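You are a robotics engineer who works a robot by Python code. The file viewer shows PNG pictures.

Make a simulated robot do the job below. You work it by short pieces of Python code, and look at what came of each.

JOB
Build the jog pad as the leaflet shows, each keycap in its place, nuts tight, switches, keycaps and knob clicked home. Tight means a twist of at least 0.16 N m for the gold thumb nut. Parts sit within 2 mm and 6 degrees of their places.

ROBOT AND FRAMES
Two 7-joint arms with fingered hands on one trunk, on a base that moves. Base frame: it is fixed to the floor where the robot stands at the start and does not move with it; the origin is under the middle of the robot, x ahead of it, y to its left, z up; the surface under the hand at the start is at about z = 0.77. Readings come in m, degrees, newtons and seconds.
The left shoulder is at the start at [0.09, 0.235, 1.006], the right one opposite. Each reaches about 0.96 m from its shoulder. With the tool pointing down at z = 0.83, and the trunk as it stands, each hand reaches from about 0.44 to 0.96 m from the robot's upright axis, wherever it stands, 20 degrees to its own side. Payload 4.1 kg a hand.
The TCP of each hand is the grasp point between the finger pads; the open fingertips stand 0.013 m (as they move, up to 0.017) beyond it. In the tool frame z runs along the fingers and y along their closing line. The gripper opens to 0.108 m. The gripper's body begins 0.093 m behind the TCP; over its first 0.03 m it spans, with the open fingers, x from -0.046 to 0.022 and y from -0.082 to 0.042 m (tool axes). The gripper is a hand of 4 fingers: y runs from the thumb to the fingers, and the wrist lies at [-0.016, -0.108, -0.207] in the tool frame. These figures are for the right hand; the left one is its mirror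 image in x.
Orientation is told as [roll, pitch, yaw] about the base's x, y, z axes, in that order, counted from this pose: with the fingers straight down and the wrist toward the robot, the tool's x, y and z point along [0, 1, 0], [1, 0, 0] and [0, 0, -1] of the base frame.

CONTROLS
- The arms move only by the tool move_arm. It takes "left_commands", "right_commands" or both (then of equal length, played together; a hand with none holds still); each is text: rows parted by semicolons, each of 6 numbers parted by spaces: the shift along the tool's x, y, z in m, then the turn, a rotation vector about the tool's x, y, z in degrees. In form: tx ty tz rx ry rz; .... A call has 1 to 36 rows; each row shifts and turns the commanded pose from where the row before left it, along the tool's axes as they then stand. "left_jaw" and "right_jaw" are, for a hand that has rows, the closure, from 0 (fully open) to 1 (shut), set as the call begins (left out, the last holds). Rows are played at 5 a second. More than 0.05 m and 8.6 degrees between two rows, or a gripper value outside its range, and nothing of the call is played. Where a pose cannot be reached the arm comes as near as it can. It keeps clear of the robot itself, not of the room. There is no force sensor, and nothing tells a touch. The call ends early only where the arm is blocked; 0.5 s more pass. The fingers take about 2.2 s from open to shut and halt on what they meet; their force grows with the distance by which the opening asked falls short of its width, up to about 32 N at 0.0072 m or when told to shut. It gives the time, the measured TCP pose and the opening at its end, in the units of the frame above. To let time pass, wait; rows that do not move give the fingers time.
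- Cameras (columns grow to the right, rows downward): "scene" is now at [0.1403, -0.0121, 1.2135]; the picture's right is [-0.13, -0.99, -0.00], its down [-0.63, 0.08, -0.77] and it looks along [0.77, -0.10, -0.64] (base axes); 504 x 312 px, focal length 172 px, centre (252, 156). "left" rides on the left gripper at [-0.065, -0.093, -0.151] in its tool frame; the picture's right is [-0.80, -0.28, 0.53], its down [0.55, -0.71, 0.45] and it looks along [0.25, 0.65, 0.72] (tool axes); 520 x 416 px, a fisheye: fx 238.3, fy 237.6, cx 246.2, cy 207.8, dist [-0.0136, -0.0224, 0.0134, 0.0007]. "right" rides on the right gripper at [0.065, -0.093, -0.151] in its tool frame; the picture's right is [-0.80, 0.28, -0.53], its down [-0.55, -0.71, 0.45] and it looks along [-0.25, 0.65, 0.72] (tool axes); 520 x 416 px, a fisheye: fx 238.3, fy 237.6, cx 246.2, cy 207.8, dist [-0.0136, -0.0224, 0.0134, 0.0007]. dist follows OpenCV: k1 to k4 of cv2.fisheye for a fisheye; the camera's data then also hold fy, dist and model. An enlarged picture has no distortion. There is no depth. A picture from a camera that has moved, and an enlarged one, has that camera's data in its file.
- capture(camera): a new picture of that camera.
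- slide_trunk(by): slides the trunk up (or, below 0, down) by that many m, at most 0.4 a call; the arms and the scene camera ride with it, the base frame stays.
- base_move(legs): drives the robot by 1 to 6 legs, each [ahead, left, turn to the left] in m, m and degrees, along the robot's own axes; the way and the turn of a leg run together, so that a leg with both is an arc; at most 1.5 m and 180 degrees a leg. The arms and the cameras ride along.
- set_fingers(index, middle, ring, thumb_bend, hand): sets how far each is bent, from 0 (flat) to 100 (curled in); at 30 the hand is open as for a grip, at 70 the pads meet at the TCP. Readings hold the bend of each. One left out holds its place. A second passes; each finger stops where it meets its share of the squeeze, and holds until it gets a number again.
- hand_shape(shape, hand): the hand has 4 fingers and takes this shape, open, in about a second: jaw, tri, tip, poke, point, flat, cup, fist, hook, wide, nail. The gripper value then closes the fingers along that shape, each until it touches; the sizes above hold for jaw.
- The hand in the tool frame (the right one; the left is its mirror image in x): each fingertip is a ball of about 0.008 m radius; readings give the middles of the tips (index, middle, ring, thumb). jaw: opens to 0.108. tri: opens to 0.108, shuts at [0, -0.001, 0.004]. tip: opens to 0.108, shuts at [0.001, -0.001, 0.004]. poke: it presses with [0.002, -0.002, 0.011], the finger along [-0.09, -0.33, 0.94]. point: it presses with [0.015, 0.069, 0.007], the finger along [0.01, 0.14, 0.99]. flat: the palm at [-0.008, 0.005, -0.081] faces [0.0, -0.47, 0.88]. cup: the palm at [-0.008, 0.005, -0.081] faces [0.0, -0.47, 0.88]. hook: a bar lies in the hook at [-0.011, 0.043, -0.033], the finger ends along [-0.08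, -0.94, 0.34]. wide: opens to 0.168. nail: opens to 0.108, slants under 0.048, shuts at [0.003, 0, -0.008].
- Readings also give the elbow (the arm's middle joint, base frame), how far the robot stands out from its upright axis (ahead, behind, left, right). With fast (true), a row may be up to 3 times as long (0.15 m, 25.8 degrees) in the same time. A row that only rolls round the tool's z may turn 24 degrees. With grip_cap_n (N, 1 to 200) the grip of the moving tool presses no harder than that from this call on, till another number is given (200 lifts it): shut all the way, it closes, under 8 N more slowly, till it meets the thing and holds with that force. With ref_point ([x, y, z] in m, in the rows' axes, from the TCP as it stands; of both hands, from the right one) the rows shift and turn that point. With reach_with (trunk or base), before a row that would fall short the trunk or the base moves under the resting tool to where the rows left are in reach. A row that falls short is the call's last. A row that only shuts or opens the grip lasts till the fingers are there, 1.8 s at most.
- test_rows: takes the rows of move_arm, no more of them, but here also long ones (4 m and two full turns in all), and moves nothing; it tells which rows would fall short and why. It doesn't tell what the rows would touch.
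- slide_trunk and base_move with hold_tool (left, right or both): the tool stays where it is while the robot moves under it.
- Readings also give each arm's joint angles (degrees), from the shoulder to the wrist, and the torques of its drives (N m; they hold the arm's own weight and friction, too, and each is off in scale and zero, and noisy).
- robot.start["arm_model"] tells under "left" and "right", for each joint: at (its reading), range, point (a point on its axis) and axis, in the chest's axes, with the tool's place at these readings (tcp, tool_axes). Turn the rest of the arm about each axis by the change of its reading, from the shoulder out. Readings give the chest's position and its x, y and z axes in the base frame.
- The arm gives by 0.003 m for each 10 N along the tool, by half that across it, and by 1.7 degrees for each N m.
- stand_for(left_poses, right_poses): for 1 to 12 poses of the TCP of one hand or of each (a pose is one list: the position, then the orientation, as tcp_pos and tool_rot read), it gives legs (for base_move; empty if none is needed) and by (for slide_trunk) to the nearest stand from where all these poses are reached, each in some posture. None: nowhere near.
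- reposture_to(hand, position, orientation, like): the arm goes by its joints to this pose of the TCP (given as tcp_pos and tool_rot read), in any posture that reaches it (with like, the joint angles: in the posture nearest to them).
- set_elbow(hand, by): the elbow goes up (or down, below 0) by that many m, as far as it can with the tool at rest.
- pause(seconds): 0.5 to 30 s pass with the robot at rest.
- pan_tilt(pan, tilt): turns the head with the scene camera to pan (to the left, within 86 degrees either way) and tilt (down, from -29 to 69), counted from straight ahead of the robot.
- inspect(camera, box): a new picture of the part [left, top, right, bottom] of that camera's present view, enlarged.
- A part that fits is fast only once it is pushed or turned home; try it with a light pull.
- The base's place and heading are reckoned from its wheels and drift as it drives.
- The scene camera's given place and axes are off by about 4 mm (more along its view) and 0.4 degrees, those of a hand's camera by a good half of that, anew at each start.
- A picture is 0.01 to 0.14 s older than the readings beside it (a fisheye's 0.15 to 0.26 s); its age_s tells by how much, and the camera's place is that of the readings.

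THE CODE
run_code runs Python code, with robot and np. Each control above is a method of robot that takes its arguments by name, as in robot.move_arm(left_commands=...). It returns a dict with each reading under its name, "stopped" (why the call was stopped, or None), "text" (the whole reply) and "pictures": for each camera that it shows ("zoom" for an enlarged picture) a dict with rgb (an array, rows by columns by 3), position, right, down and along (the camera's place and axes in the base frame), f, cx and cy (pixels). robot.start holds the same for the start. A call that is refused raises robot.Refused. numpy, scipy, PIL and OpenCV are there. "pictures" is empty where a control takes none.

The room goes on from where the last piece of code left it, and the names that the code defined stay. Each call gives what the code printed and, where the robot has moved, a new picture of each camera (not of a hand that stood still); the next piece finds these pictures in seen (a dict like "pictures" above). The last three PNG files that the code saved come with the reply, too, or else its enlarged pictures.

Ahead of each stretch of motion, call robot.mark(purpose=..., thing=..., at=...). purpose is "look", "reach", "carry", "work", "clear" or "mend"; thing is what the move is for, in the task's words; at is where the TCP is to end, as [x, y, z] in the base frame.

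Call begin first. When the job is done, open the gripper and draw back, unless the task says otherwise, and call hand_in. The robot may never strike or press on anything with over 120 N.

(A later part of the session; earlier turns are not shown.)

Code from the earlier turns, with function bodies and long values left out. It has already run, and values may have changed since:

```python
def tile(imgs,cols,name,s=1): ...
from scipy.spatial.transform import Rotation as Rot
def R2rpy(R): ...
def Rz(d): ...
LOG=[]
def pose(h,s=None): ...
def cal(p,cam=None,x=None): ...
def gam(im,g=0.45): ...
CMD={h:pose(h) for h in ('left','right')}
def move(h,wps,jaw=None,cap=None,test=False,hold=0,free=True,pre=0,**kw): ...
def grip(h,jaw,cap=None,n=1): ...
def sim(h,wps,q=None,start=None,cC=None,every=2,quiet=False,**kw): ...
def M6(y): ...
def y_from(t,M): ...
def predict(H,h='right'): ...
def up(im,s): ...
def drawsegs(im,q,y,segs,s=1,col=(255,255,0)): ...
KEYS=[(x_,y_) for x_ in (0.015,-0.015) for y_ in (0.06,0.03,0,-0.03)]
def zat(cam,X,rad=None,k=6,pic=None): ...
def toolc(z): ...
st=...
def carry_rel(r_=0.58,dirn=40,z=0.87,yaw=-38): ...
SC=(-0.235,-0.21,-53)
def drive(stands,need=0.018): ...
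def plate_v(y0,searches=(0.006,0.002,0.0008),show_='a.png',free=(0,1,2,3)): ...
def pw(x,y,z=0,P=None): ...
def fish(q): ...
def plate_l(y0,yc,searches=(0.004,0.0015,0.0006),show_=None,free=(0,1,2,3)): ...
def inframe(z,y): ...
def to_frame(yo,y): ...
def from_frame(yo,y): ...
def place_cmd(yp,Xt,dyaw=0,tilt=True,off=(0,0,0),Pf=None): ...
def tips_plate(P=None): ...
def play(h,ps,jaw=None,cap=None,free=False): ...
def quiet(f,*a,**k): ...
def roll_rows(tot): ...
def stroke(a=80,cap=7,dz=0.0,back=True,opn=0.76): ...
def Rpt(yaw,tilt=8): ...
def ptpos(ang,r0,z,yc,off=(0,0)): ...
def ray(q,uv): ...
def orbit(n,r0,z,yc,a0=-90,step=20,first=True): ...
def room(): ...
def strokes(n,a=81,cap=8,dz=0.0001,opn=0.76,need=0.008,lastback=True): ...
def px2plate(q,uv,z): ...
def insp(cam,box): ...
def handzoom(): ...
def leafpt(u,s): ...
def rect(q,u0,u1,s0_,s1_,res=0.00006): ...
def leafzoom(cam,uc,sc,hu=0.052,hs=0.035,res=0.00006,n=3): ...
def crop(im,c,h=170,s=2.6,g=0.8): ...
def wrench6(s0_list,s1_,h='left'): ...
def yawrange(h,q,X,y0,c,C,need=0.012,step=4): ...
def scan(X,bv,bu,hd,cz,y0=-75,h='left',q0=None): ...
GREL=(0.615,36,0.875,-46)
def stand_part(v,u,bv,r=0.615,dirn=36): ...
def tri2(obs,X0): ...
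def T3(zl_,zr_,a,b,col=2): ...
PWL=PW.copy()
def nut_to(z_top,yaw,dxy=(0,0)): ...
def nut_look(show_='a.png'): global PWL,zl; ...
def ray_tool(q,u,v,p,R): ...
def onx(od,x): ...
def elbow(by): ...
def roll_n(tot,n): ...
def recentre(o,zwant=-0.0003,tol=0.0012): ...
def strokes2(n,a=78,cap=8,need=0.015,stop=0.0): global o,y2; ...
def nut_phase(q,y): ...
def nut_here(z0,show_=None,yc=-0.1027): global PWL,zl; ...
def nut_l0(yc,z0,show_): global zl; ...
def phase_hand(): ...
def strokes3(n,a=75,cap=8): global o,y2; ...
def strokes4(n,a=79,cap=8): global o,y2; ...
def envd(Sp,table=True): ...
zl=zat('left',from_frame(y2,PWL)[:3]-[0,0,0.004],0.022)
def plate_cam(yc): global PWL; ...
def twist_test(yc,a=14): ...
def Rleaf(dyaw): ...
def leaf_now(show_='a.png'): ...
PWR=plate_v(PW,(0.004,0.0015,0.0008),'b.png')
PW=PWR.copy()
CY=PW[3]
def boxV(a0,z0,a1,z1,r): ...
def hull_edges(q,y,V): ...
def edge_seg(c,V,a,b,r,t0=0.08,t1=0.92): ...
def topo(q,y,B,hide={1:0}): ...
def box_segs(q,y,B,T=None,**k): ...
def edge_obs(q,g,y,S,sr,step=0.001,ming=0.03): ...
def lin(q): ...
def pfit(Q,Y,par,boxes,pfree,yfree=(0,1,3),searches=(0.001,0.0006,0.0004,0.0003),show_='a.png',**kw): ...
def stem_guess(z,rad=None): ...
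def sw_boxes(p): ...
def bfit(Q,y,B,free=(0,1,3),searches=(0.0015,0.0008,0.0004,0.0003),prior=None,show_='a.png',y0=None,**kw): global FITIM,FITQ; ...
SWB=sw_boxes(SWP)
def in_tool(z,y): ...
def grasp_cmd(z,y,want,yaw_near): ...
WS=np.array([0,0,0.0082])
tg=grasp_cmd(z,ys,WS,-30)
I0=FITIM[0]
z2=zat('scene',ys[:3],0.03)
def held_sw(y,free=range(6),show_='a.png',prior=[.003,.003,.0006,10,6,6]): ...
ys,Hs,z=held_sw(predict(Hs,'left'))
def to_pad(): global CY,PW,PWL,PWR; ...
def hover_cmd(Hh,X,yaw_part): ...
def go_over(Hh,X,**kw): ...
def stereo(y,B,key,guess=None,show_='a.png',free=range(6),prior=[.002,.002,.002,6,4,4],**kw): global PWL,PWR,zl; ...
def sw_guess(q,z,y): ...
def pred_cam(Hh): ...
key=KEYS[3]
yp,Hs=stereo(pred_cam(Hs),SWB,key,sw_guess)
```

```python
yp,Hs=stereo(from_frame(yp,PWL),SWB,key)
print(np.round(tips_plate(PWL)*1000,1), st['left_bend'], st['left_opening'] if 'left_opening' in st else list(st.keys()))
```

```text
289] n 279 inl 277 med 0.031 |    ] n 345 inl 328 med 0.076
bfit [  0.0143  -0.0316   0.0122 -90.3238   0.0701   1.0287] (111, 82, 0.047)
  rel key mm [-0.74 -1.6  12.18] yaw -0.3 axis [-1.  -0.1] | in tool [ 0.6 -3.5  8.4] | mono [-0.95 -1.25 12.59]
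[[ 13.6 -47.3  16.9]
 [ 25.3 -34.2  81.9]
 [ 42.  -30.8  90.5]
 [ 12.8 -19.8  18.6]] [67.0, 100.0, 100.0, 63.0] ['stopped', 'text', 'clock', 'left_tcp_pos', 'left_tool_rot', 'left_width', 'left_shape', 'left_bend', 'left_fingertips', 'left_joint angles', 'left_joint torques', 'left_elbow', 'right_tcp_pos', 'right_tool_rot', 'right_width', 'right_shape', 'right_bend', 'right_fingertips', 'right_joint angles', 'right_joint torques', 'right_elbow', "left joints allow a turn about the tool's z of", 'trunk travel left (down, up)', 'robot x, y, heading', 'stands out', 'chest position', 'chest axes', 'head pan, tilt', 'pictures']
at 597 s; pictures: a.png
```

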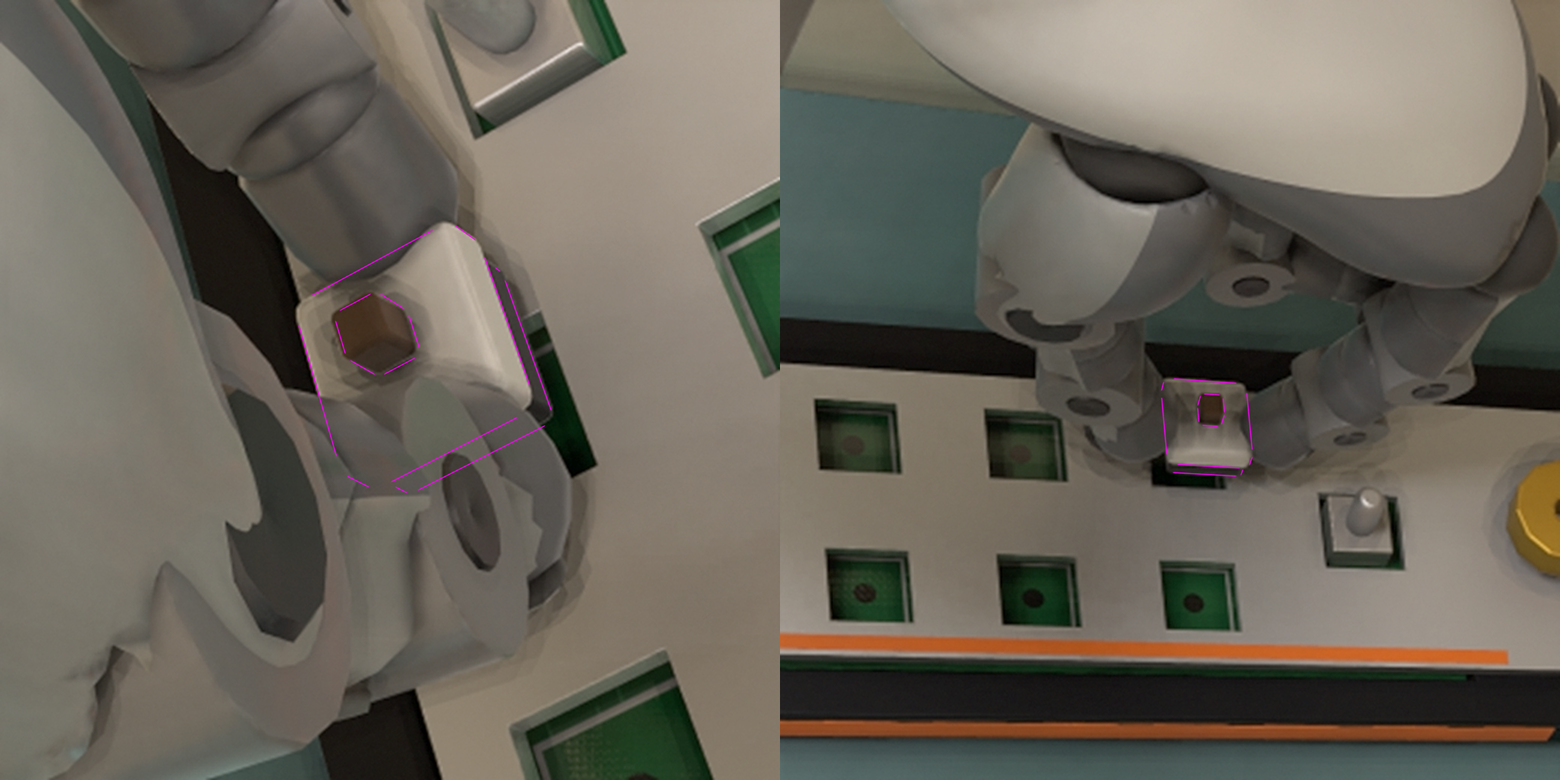

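```python
tg=place_cmd(yp,[*key,0.0062],dyaw=-((yp[3]+45)%90-45))
Hs_=Hs
move('left',[tg],v=0.015,w=4,free=False,hold=1)
yp,Hs=stereo(pred_cam(Hs),SWB,key)
REF=[LOG[-1]]
```

```text
t 598.1 stopped None base [0.2784, -0.232, -46.3] chest [0.2827, -0.2347, 1.2013]
left [0.9669, -0.5992, 0.8004] vu [ 0.4158 -0.6449  0.8004] [-2.0, 1.3, -78.9] w 0.0126 q [74.0, 54.5, -102.2, 86.1, 71.0, -20.2, 30.9]
  rows 2 err mm [ 0.7 -1.8 -0.8] deg [-0.15 -0.05  0.09] [67.0, 100.0, 100.0, 63.0]
178] n 274 inl 268 med 0.027 |    ] n 349 inl 334 med 0.081
bfit [  0.0161  -0.0307   0.0044 -89.9713   0.3435  -1.2676] (102, 77, 0.07)
  rel key mm [ 1.07 -0.72  4.43] yaw 0.0 axis [ 1.3 -0.3] | in tool [ 0.7 -2.8  9. ] | mono [0.6  0.35 5.45]
at 598 s; pictures: scene, left, a.png
```

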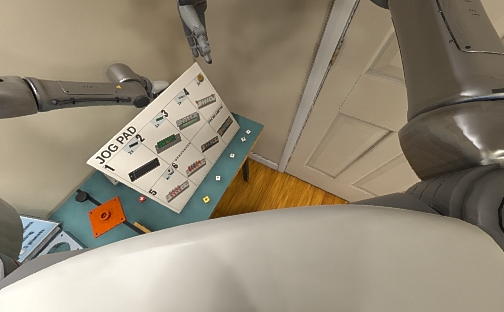

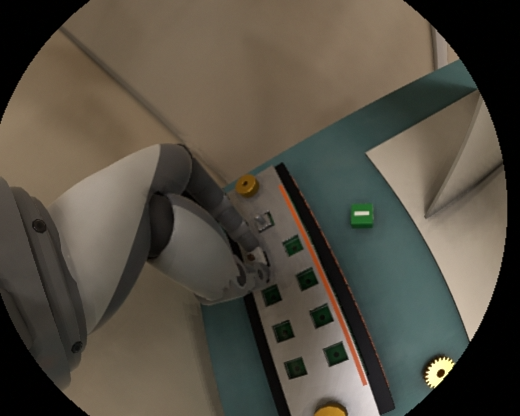

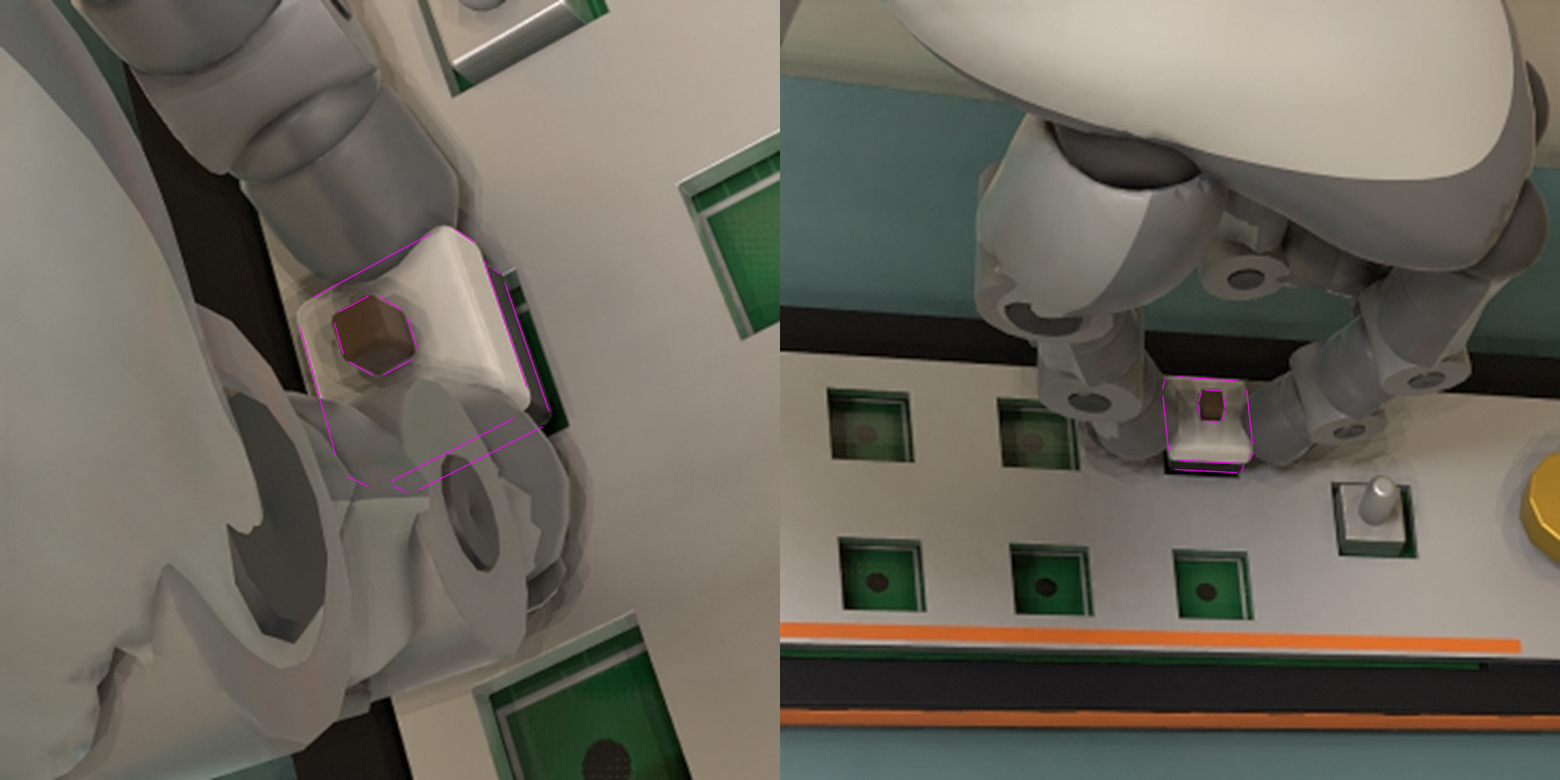

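```python
def hole_view(key,yp=None,B=None,rad=0.016,k=9,g=0.6,name='a.png'):
    ims=[];h=0.0071
    for cam,P in (('left',PWL),('right',PWR)):
        z=zat(cam,pw(*key,0.003,P),k=k if cam=='left' else k*1.7);q=inframe(z,P);im=up(gam(z['rgb'],g),2)
        S=[((key[0]+a*h,key[1]+b*h,0),(key[0]+c*h,key[1]+d*h,0),1) for a,b,c,d in ((1,1,1,-1),(1,-1,-1,-1),(-1,-1,-1,1),(-1,1,1,1))]
        drawsegs(im,q,np.zeros(6),S,2,(0,255,255))
        if yp is not None: drawsegs(im,q,yp,box_segs(q,yp,B,hide={1:0}),2,(255,0,255))
        ims.append(im)
    tile(ims,2,name,0.9)
hole_view(key,yp,SWB)
print(np.round(PWL,4),np.round(PWR,4))
print(np.round(wrench6([LOG[-2]],st)[0],2))
```

```text
[ 0.9454 -0.5675  0.787   7.9188 -0.4822 -0.0178] [ 0.9464 -0.5681  0.7881  8.0569  0.      0.    ]
[-0.47  0.43  0.58  0.01 -0.01  0.13]
at 598 s; pictures: a.png
```

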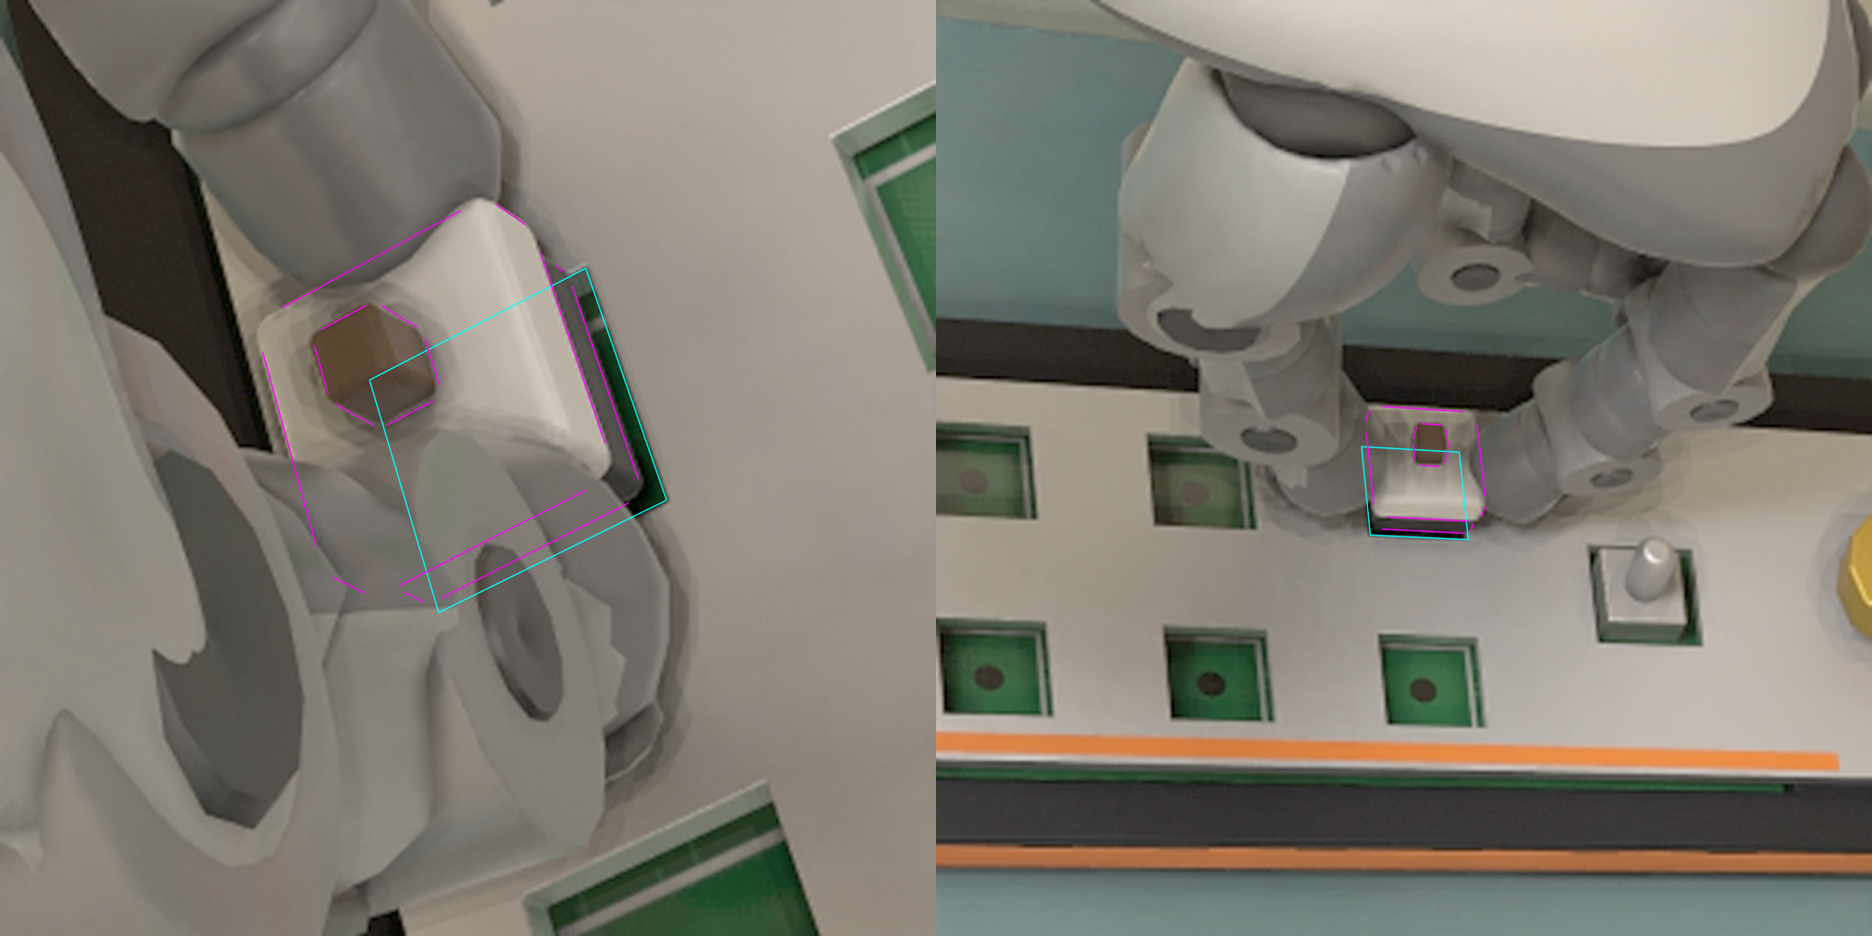

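```python
ym=yp.copy();ym[:3]=[key[0]+0.0009,key[1]-0.0005,0.0049];ym[4:]=0
tg=place_cmd(ym,[*key,0.0052],tilt=False)
print(np.round((tg[0]-CMD['left'][0])*1000,2))
play('left',[tg,tg])
yp,Hs=stereo(pred_cam(Hs),SWB,key,show_=None)
hole_view(key,yp,SWB)
print(np.round(wrench6(REF,st)[0],2))
```

```text
[-0.96  0.37  0.29]
t 599.4 stopped None base [0.2784, -0.232, -46.3] chest [0.2828, -0.2347, 1.2013]
left [0.965, -0.5991, 0.8015] vu [ 0.414  -0.6446  0.8015] [-2.0, 1.3, -78.9] w 0.0126 q [73.9, 54.6, -102.0, 86.5, 70.1, -20.4, 31.7]
  rows 2 err mm [-0.2 -2.1  0. ] deg [-0.15 -0.05  0.09] [67.0, 100.0, 100.0, 63.0]
9  ] n 269 inl 268 med 0.034 |    ] n 349 inl 334 med 0.086
bfit [  0.0144  -0.0304   0.0051 -89.6847   0.5973  -2.1563] (125, 98, 0.064)
  rel key mm [-0.57 -0.42  5.12] yaw 0.3 axis [ 2.2 -0.6] | in tool [ 0.6 -2.9  8.9] | mono [-0.83  0.45  5.88]
[ 0.42  0.64  0.2   0.    0.02 -0.15]
at 599 s; pictures: scene, a.png
```

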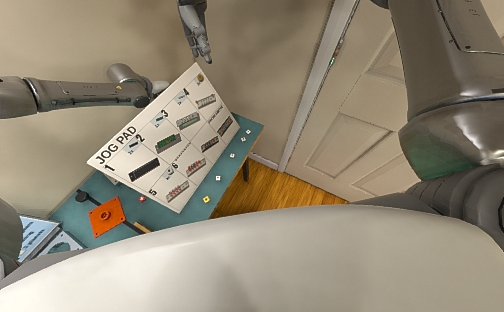

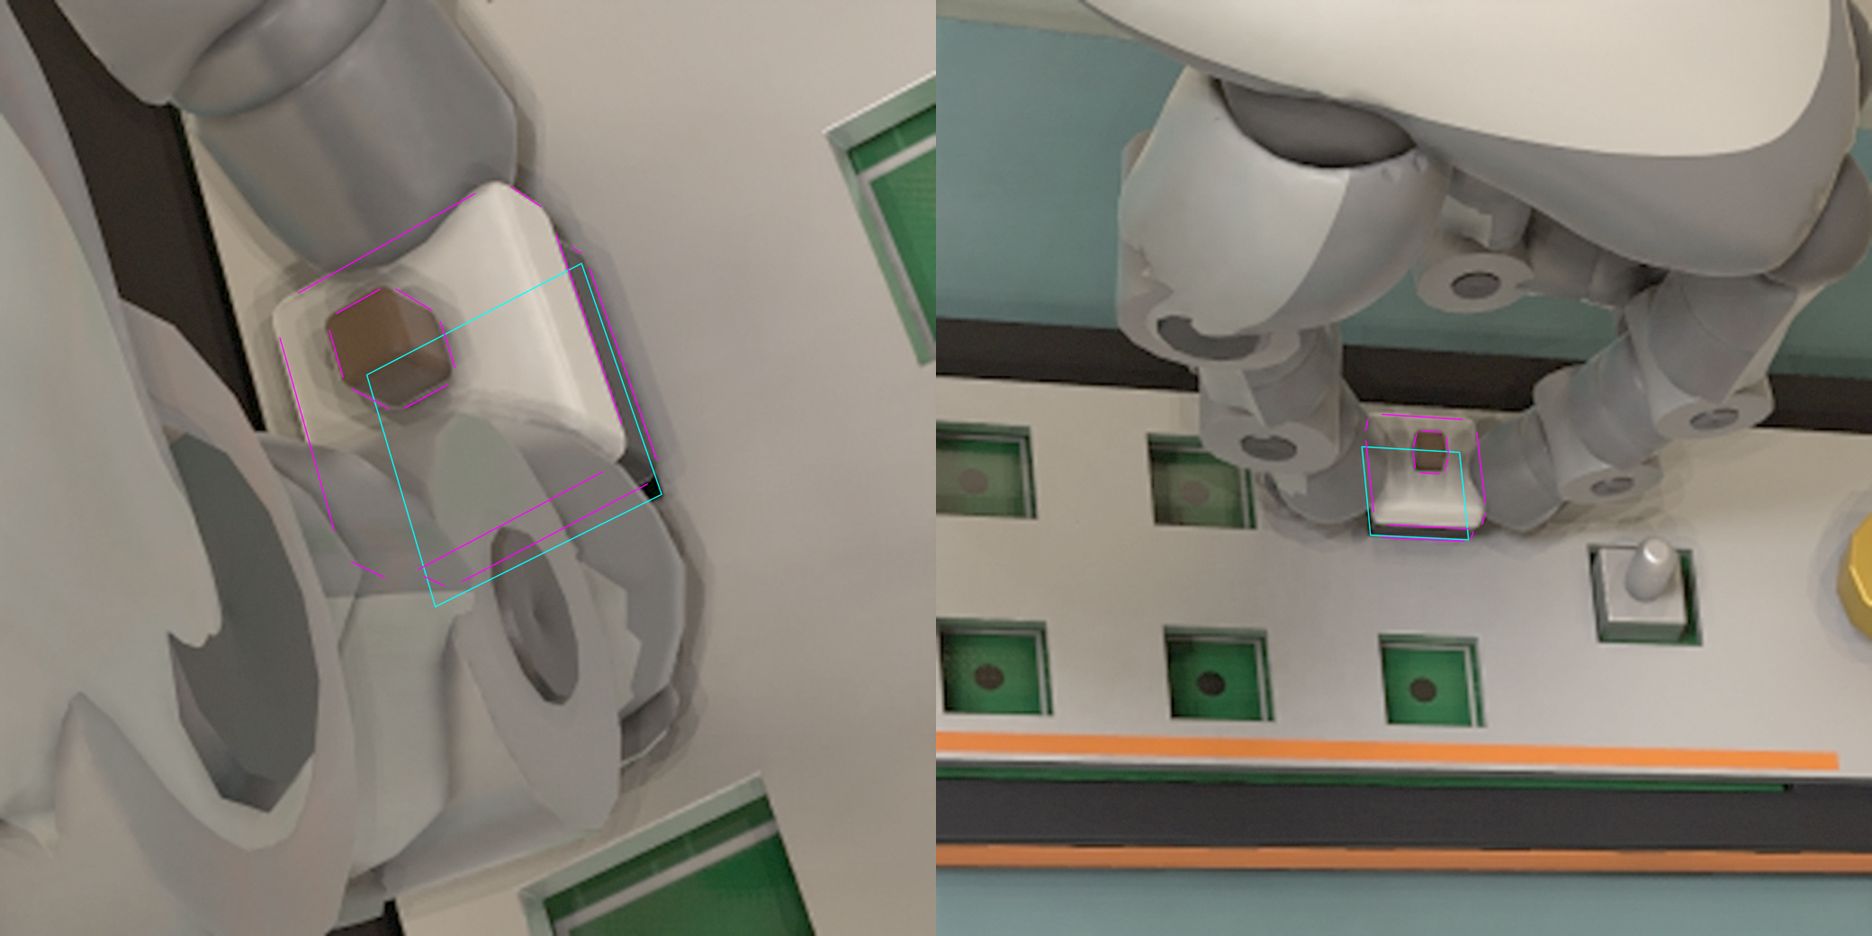

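```python
robot.mark(purpose='carry',thing='switch',at=[float(x) for x in np.round(CMD['left'][0]+[0,0,-0.003],4)])
p0,R0=CMD['left'];Mp=M6(PWL)
d1=Mp@[0.0002,0.0004,-0.001];d2=Mp@[0.0003,0.0005,-0.0025]
play('left',[(p0+d1,R0),(p0+d2,R0),(p0+d2,R0)])
yp,Hs=stereo(pred_cam(Hs),SWB,key,show_=None)
hole_view(key,yp,SWB)
print(np.round(wrench6(REF,st)[0],2))
```

```text
t 600.1 stopped None base [0.2784, -0.232, -46.3] chest [0.2827, -0.2347, 1.2013]
left [0.966, -0.5987, 0.8] vu [ 0.415  -0.6444  0.8   ] [-2.0, 1.3, -78.9] w 0.0127 q [73.7, 54.5, -102.0, 86.3, 70.2, -20.3, 31.5]
  rows 3 err mm [ 0.5 -2.2  1. ] deg [-0.15 -0.05  0.09] [67.0, 100.0, 100.0, 63.0]
778] n 267 inl 263 med 0.031 |    ] n 348 inl 335 med 0.085
bfit [  0.0147  -0.0306   0.005  -89.3797   1.2687  -2.3614] (125, 104, 0.063)
  rel key mm [-0.32 -0.63  4.97] yaw 0.6 axis [ 2.4 -1.2] | in tool [ 0.3 -3.3  8.2] | mono [-0.57  0.13  5.59]
[ 0.59  0.61  2.66 -0.01  0.02 -0.01]
at 600 s; pictures: scene, a.png
```

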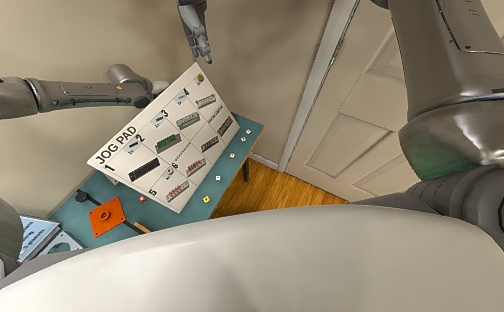

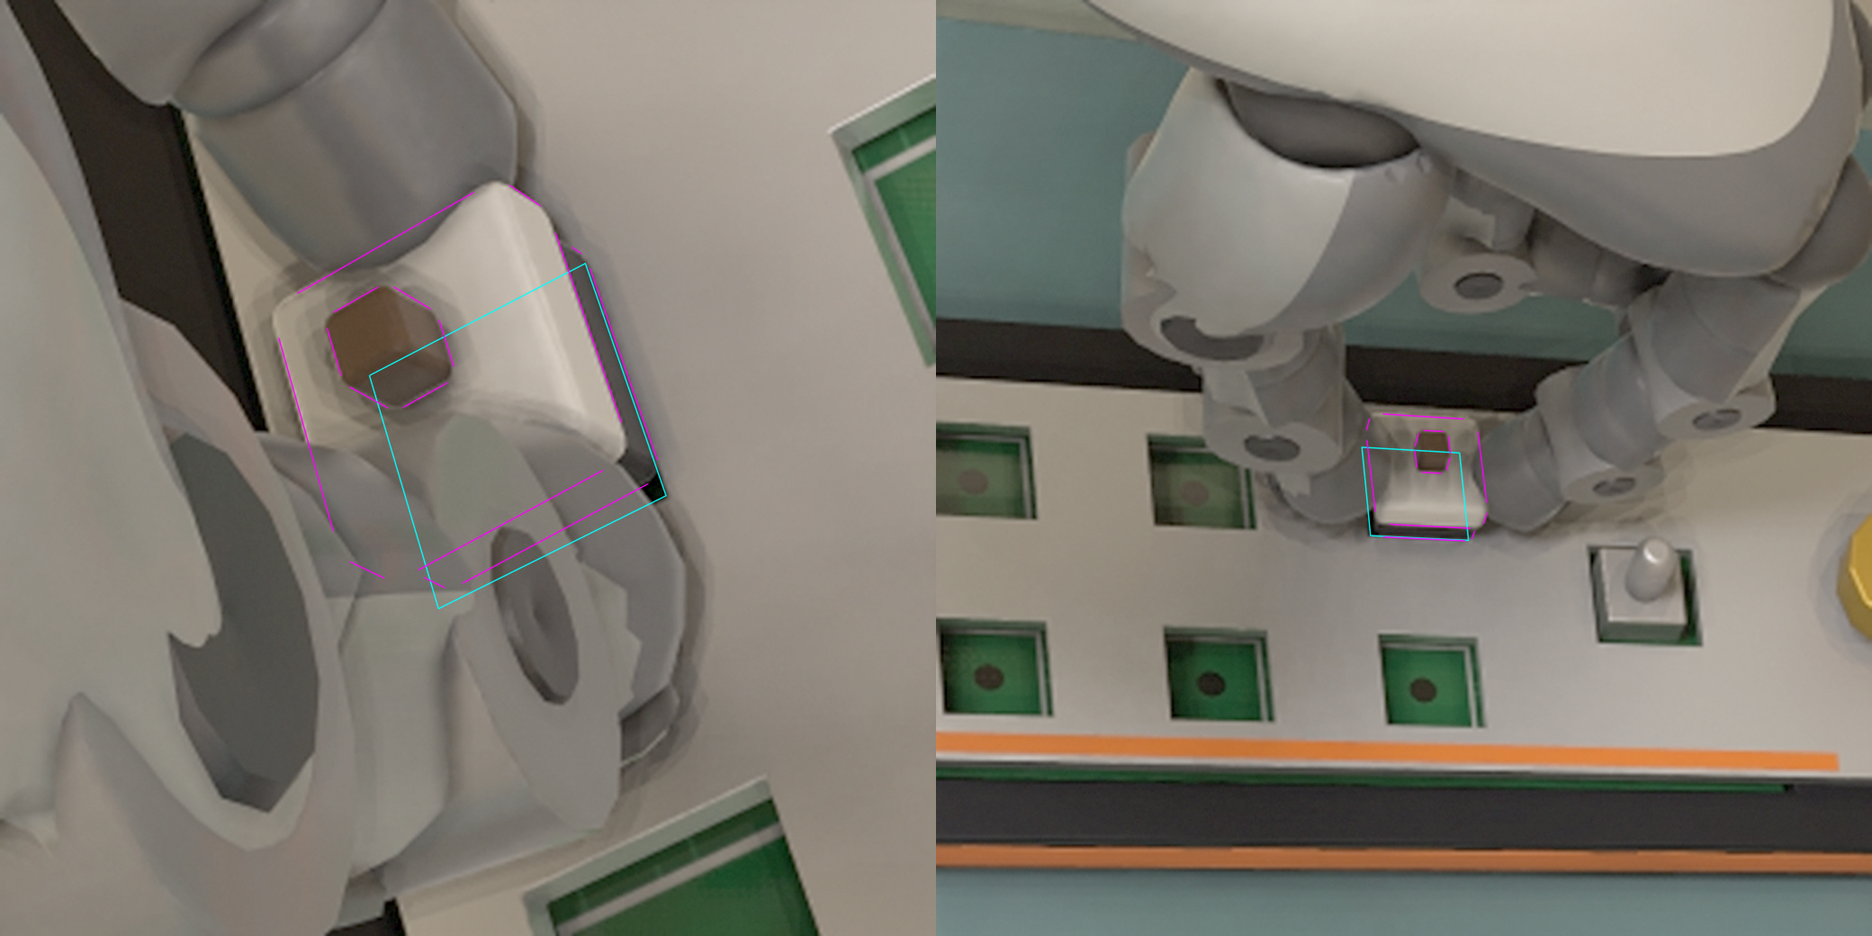

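```python
p0,R0=CMD['left']
ds=[[0.0002,0.0005,0],[0.0003,0.001,-0.0003],[0.0003,0.001,-0.0003]]
play('left',[(p0+Mp@d,R0) for d in ds])
yp,Hs=stereo(pred_cam(Hs),SWB,key,show_=None)
hole_view(key,yp,SWB)
print(np.round(wrench6(REF,st)[0],2))
```

```text
t 600.9 stopped None base [0.2784, -0.232, -46.3] chest [0.2824, -0.2347, 1.2013]
left [0.966, -0.5983, 0.8] vu [ 0.415 -0.644  0.8  ] [-2.1, 1.2, -78.9] w 0.0127 q [73.6, 54.6, -101.9, 86.3, 70.1, -20.2, 31.5]
  rows 3 err mm [ 0.4 -2.9  1.3] deg [-0.26  0.02  0.09] [67.0, 100.0, 100.0, 63.0]
115] n 267 inl 264 med 0.032 |    ] n 347 inl 335 med 0.082
bfit [  0.0149  -0.0304   0.0041 -89.4834   0.9808  -1.9421] (126, 103, 0.049)
  rel key mm [-0.12 -0.41  4.11] yaw 0.5 axis [ 2. -1.] | in tool [ 0.6 -2.8  8.8] | mono [-0.4   0.55  4.9 ]
[ 0.35 -1.23  2.15 -0.01  0.03 -0.13]
at 601 s; pictures: scene, a.png
```

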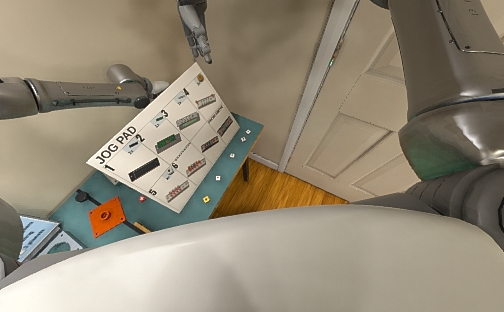

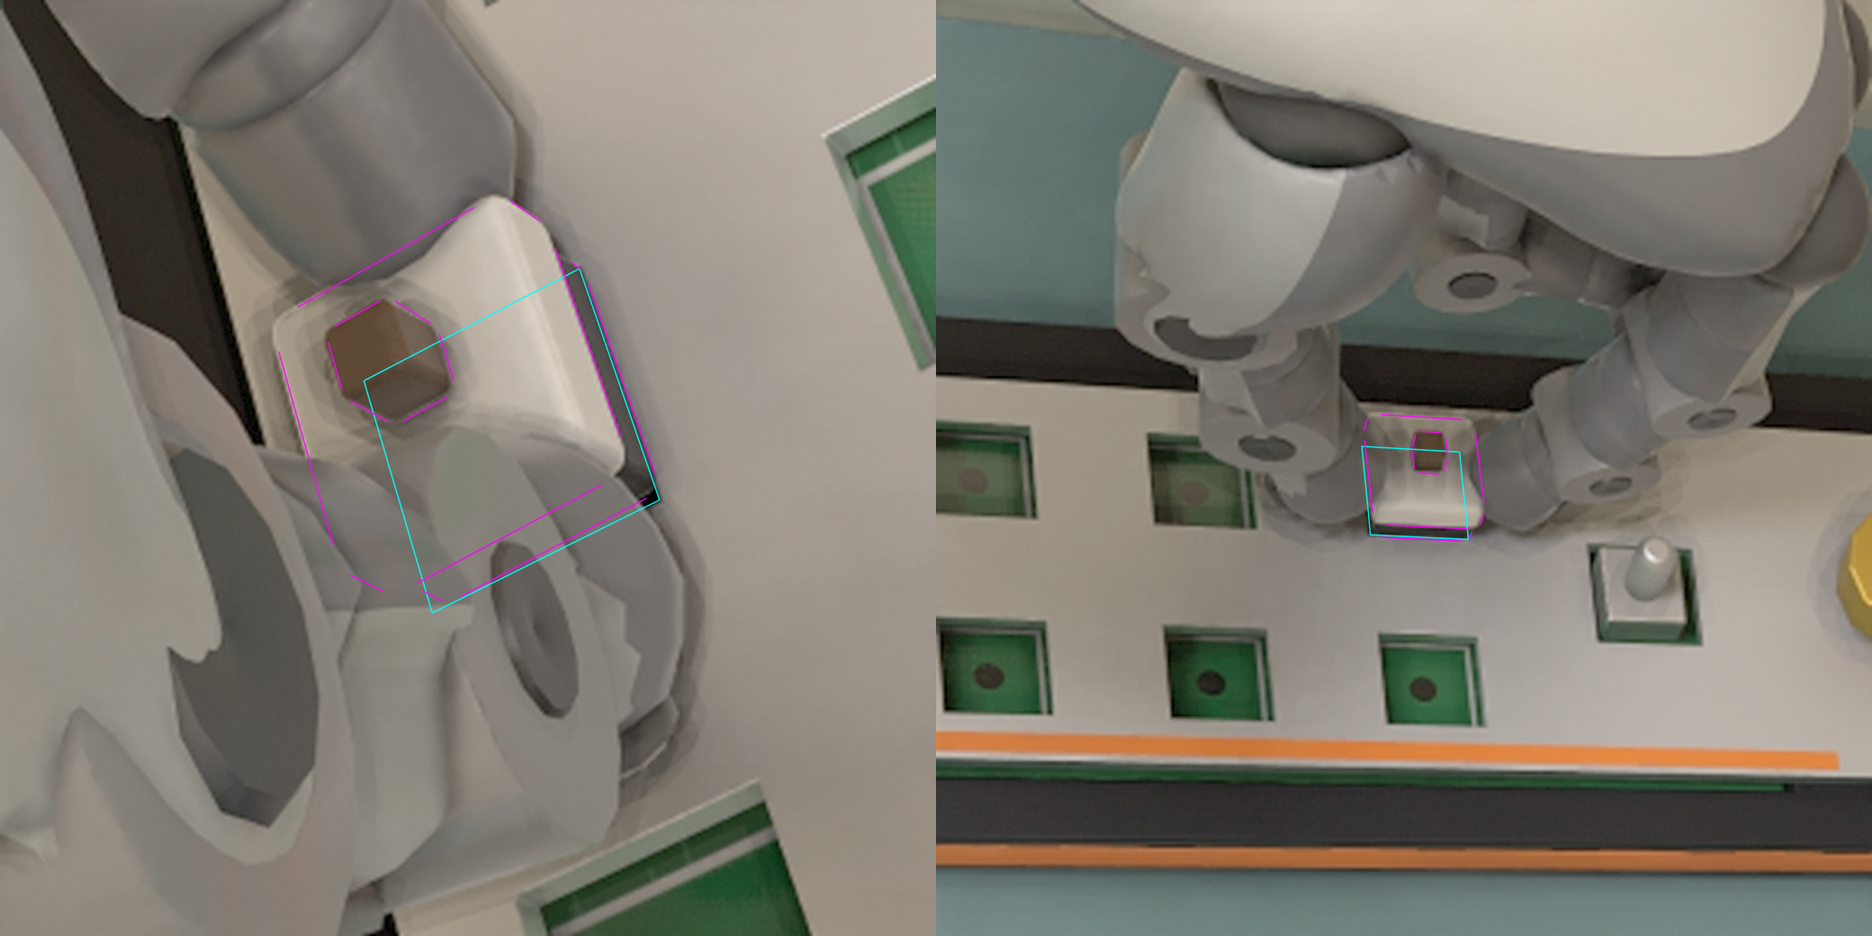

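```python
p0,R0=CMD['left']
ds=[[0.0004,0.0001,-0.0003],[0.0007,0.0002,-0.0006],[0.0007,0.0002,-0.0006]]
play('left',[(p0+Mp@d,R0) for d in ds])
yp,Hs=stereo(pred_cam(Hs),SWB,key,show_=None)
hole_view(key,yp,SWB)
print(np.round(wrench6(REF,st)[0],2),np.round(PWL,4),np.round(PWR,4))
```

```text
t 601.6 stopped None base [0.2784, -0.232, -46.3] chest [0.2818, -0.2363, 1.2025]
left [0.966, -0.5977, 0.8] vu [ 0.4151 -0.6434  0.8   ] [-2.1, 1.2, -78.9] w 0.0129 q [74.4, 54.4, -103.7, 86.1, 70.1, -18.9, 32.3]
  rows 3 err mm [-0.3 -2.6  1.9] deg [-0.26  0.02  0.09] [67.0, 100.0, 100.0, 63.0]
782] n 265 inl 257 med 0.032 |    ] n 344 inl 333 med 0.084
bfit [  0.0152  -0.0293   0.0038 -89.1656   2.5697  -6.5335] (123, 66, 0.123)
  rel key mm [0.2  0.67 3.81] yaw 0.8 axis [ 6.6 -2.5] | in tool [ 0.2 -3.   9.1] | mono [-0.86  2.48  7.27]
[ 0.36 -0.61  4.68 -0.03 -0.   -0.05] [ 0.9465 -0.5673  0.7865  8.0246 -0.6292 -0.1782] [ 0.9463 -0.5684  0.7877  8.0005  0.      0.    ]
at 602 s; pictures: scene, a.png
```

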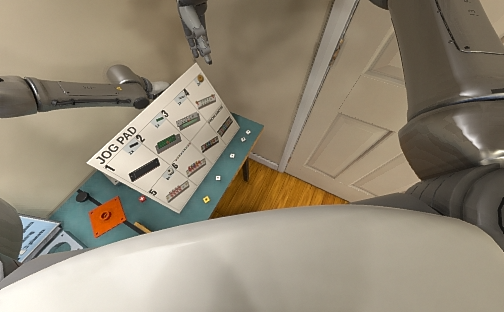

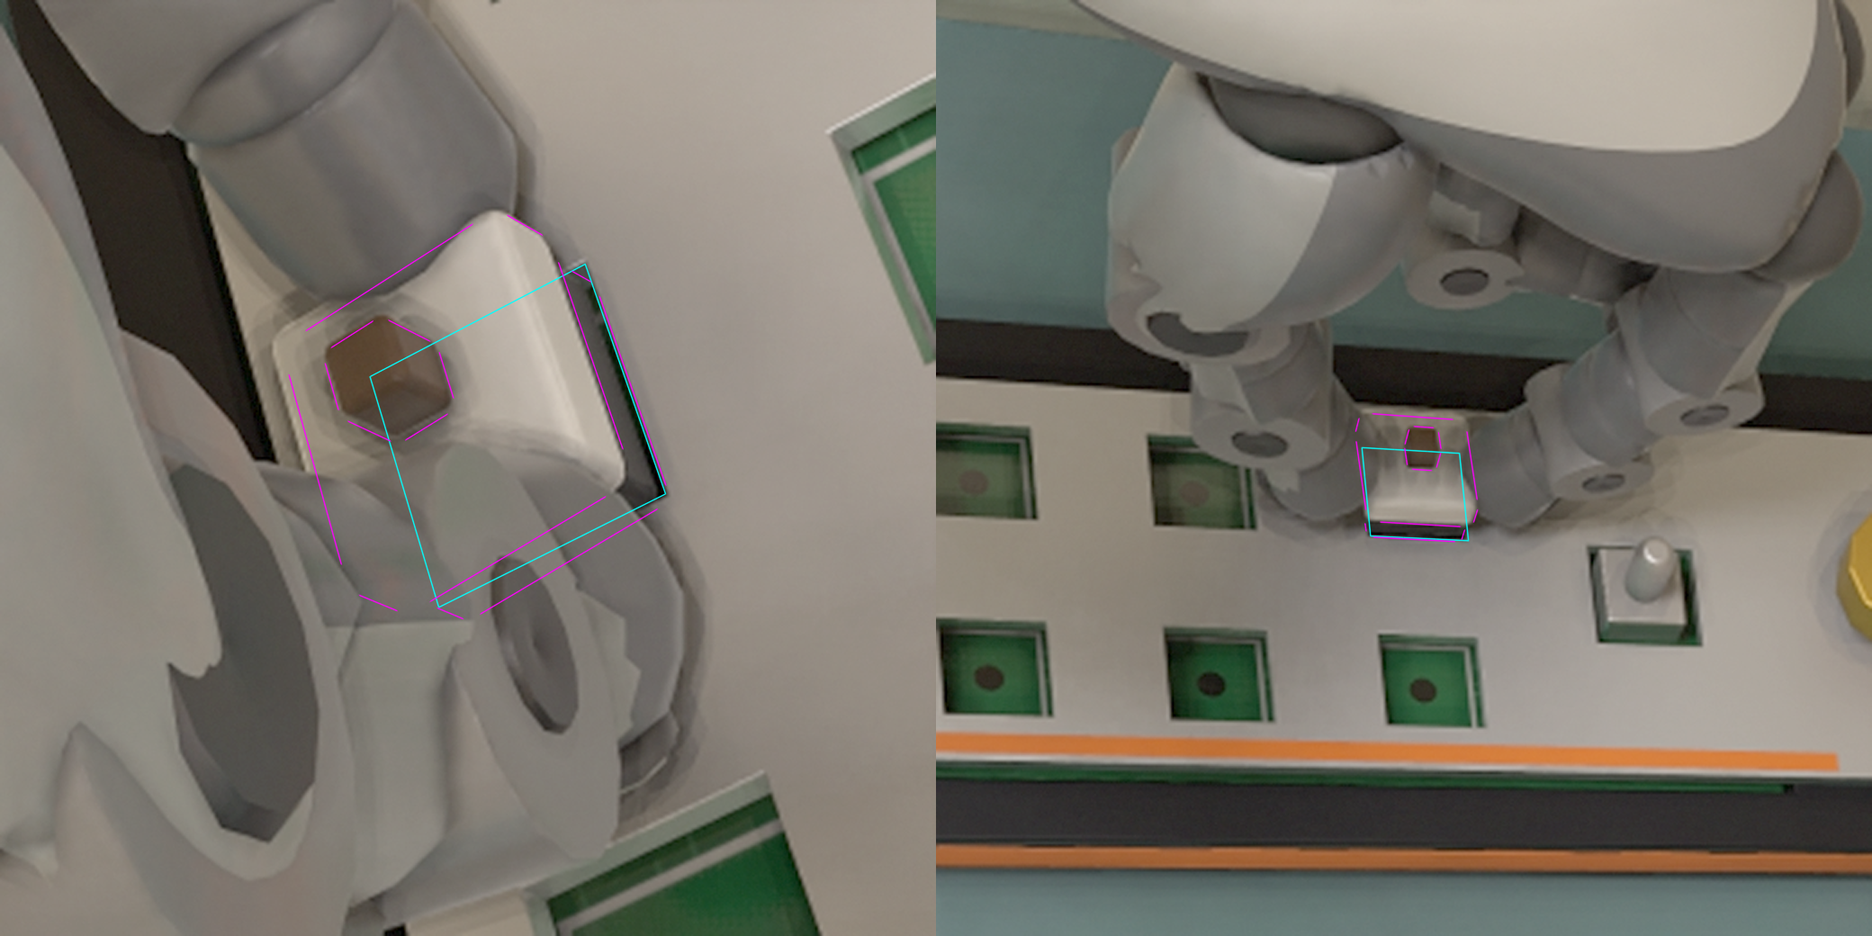

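```python
def part_cmd(yp,Xt,axis=(0,0),off=(0,0,0),dyaw=0,Pf=None):
    """command that takes the held thing's point 'off' to Xt (plate frame) with its axis leaning by 'axis' degrees"""
    Pf=PWL if Pf is None else Pf;M=M6(Pf);yw=from_frame(yp,Pf);a=M6(yw)[:,2];t=np.r_[np.tan(np.radians(axis)),1];t=Rz(Pf[3])@t/np.linalg.norm(t)
    dR=Rz(dyaw)@Rot.from_rotvec(np.cross(a,t)).as_matrix();X0=yw[:3]+M6(yw)@off;X1=Pf[:3]+M@Xt
    pt,_=toolc(zl);pc_,Rc_=CMD['left'];return pc_+(X1+dR@(pt-X0))-pt,dR@Rc_
def aligned(yp,Pf=None):
    """the same pose with the axis along the tool's"""
    Pf=PWL if Pf is None else Pf;yw=from_frame(yp,Pf);M=M6(yw);a=-toolc(zl)[1][:,2];return to_frame(y_from(yw[:3],Rot.from_rotvec(np.cross(M[:,2],a)).as_matrix()@M),Pf)
ym=aligned(np.array([key[0]+0.0005,key[1]+0.0009,0.0050-0.0015,-89.6,0,0]));print(ym,np.degrees(M6(ym)[:2,2]))
F=(0,0,-0.005);T_=(3.5,-3.5)
seq=[((-.5,1.0,1.0),(3,-2.5)),((-1.2,1.2,1.2),T_),((-1.2,1.2,0),T_),((-1.2,1.2,-1),T_),((-.5,.5,-1.1),T_),((.2,-.2,-1.2),T_),((.8,-.8,-1.4),T_),((.8,-.8,-1.8),T_),((.8,-.8,-1.8),T_)]
ps=[part_cmd(ym,np.r_[key,0]+np.array(d)/1000,a,F,-0.4) for d,a in seq]
robot.mark(purpose='work',thing='switch',at=[float(x) for x in np.round(ps[-1][0],4)])
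play('left',ps)
yp,Hs=stereo(pred_cam(Hs_),SWB,key,show_=None)
hole_view(key,yp,SWB)
print(np.round(wrench6(REF,st)[0],2),np.round(PWL,4),np.round(PWR,4))
```

```text
[  0.0155  -0.0291   0.0035 -89.6306   1.3389  -2.6164] [ 2.624  -1.3205]
t 603.5 stopped None base [0.2784, -0.232, -46.3] chest [0.2816, -0.2359, 1.2025]
left [0.969, -0.599, 0.8009] vu [ 0.4179 -0.645   0.8009] [-3.5, 3.7, -79.5] w 0.0132 q [77.2, 52.5, -105.4, 83.3, 84.5, -20.4, 21.2]
  rows 9 err mm [ 1.5 -1.6  3.3] deg [-0.19  0.06  0.01] [68.0, 100.0, 100.0, 63.0]
529] n 271 inl 250 med 0.037 |     ] n 353 inl 326 med 0.08
bfit [  0.0162  -0.0303   0.0044 -91.2263   1.3345  -3.84  ] (100, 78, 0.053)
  rel key mm [ 1.22 -0.35  4.4 ] yaw -1.2 axis [ 3.8 -1.4] | in tool [ 0.3 -3.4  8.6] | mono [1.05 0.37 4.86]
[ 2.97  3.45  6.73  0.03  0.05 -0.26] [ 0.946  -0.5669  0.7862  8.0777 -0.5289 -0.1529] [ 0.9465 -0.5681  0.7882  8.0114  0.      0.    ]
at 604 s; pictures: scene, a.png
```

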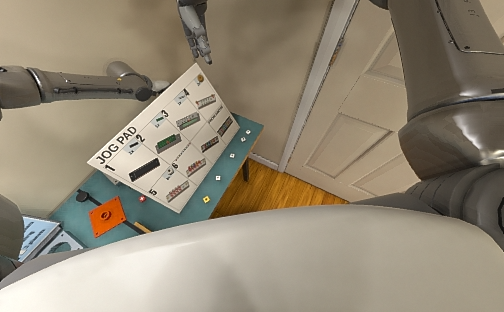

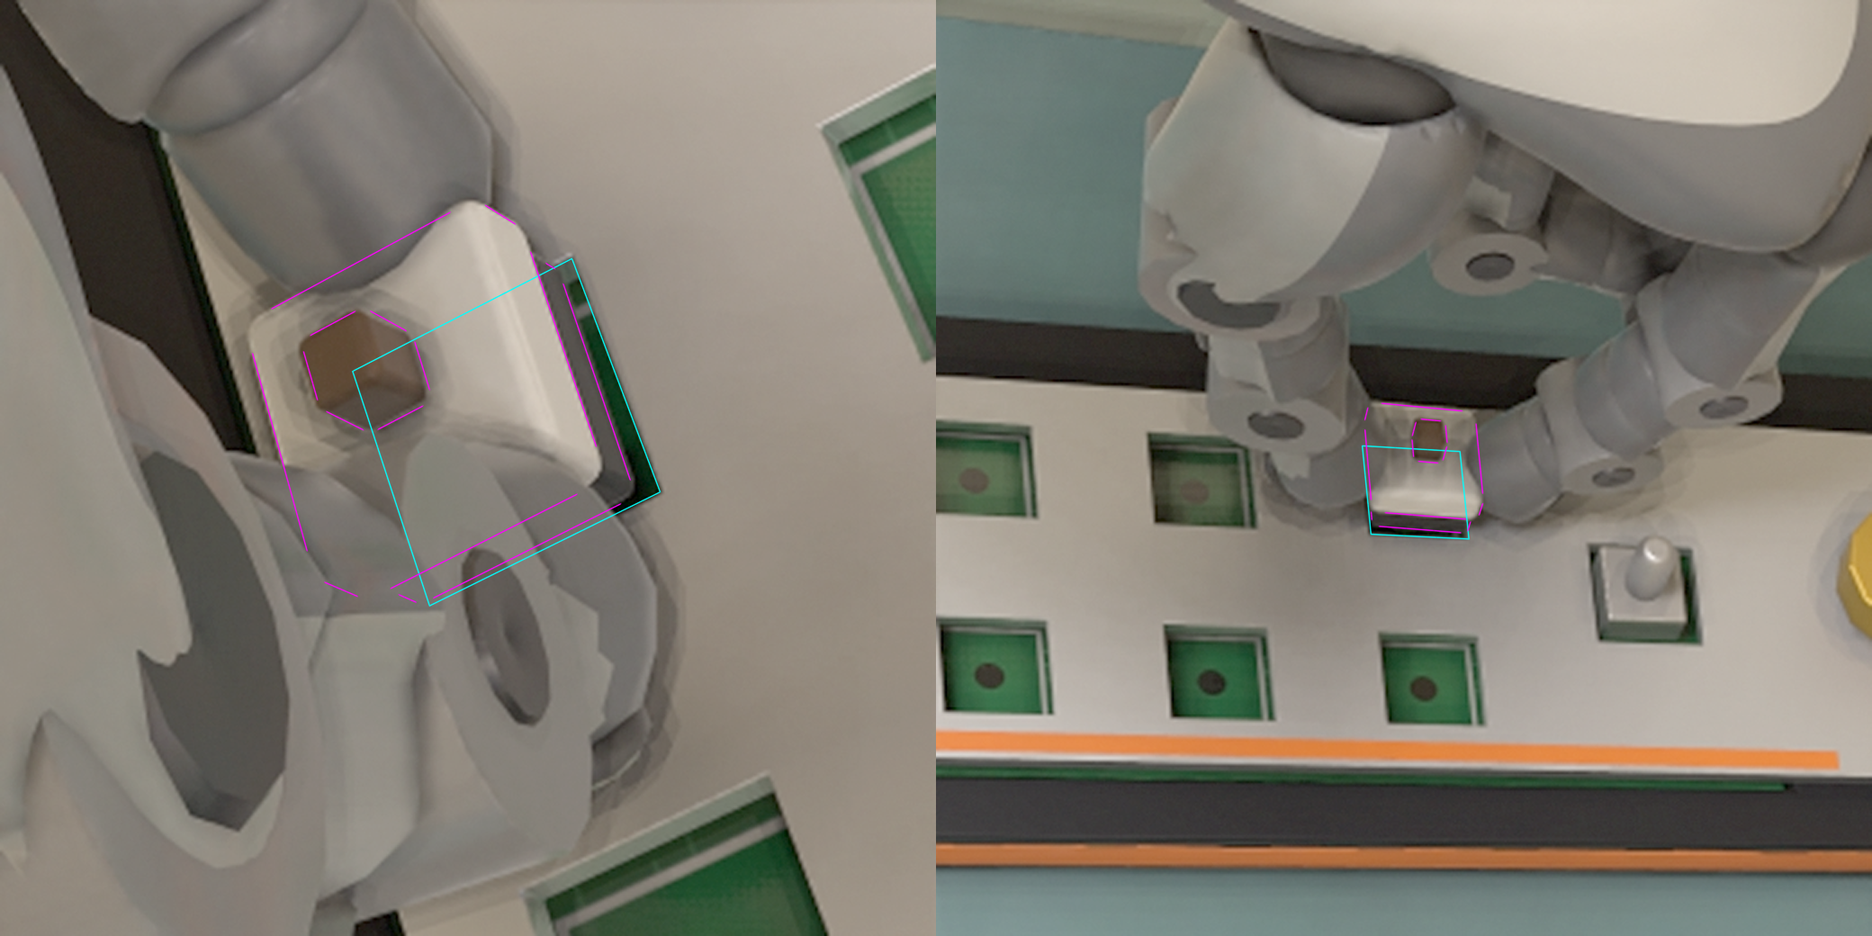

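```python
p0,R0=CMD['left']
ds=[[-0.0008,0.0005,0.0010],[-0.0018,0.0012,0.0010],[-0.0026,0.0018,0.0008],[-0.0026,0.0018,0.0006]]
play('left',[(p0+Mp@d,R0) for d in ds])
yp,Hs=stereo(pred_cam(Hs_),SWB,key,show_=None)
hole_view(key,yp,SWB)
print(np.round(wrench6(REF,st)[0],2),np.round(PWL,4),np.round(PWR,4))
```

```text
t 604.5 stopped None base [0.2784, -0.232, -46.3] chest [0.2822, -0.2363, 1.2024]
left [0.9649, -0.5987, 0.8007] vu [ 0.4139 -0.6442  0.8007] [-3.5, 3.7, -79.5] w 0.0132 q [77.2, 52.9, -105.6, 84.3, 82.6, -20.3, 23.2]
  rows 4 err mm [ 0.2 -2.7  2.5] deg [-0.19  0.06  0.01] [67.0, 100.0, 100.0, 63.0]
433] n 266 inl 243 med 0.035 |    ] n 346 inl 327 med 0.082
bfit [  0.0144  -0.0294   0.0049 -90.4273   2.333   -3.2623] (126, 105, 0.056)
  rel key mm [-0.61  0.59  4.86] yaw -0.4 axis [ 3.2 -2.4] | in tool [ 0.4 -3.5  8.3] | mono [-0.66  0.95  4.99]
[ 0.66  0.76  4.33 -0.01 -0.   -0.11] [ 0.9455 -0.5667  0.7875  8.0497 -0.577  -0.1433] [ 0.9465 -0.5682  0.7881  8.0018  0.      0.    ]
at 604 s; pictures: scene, a.png
```

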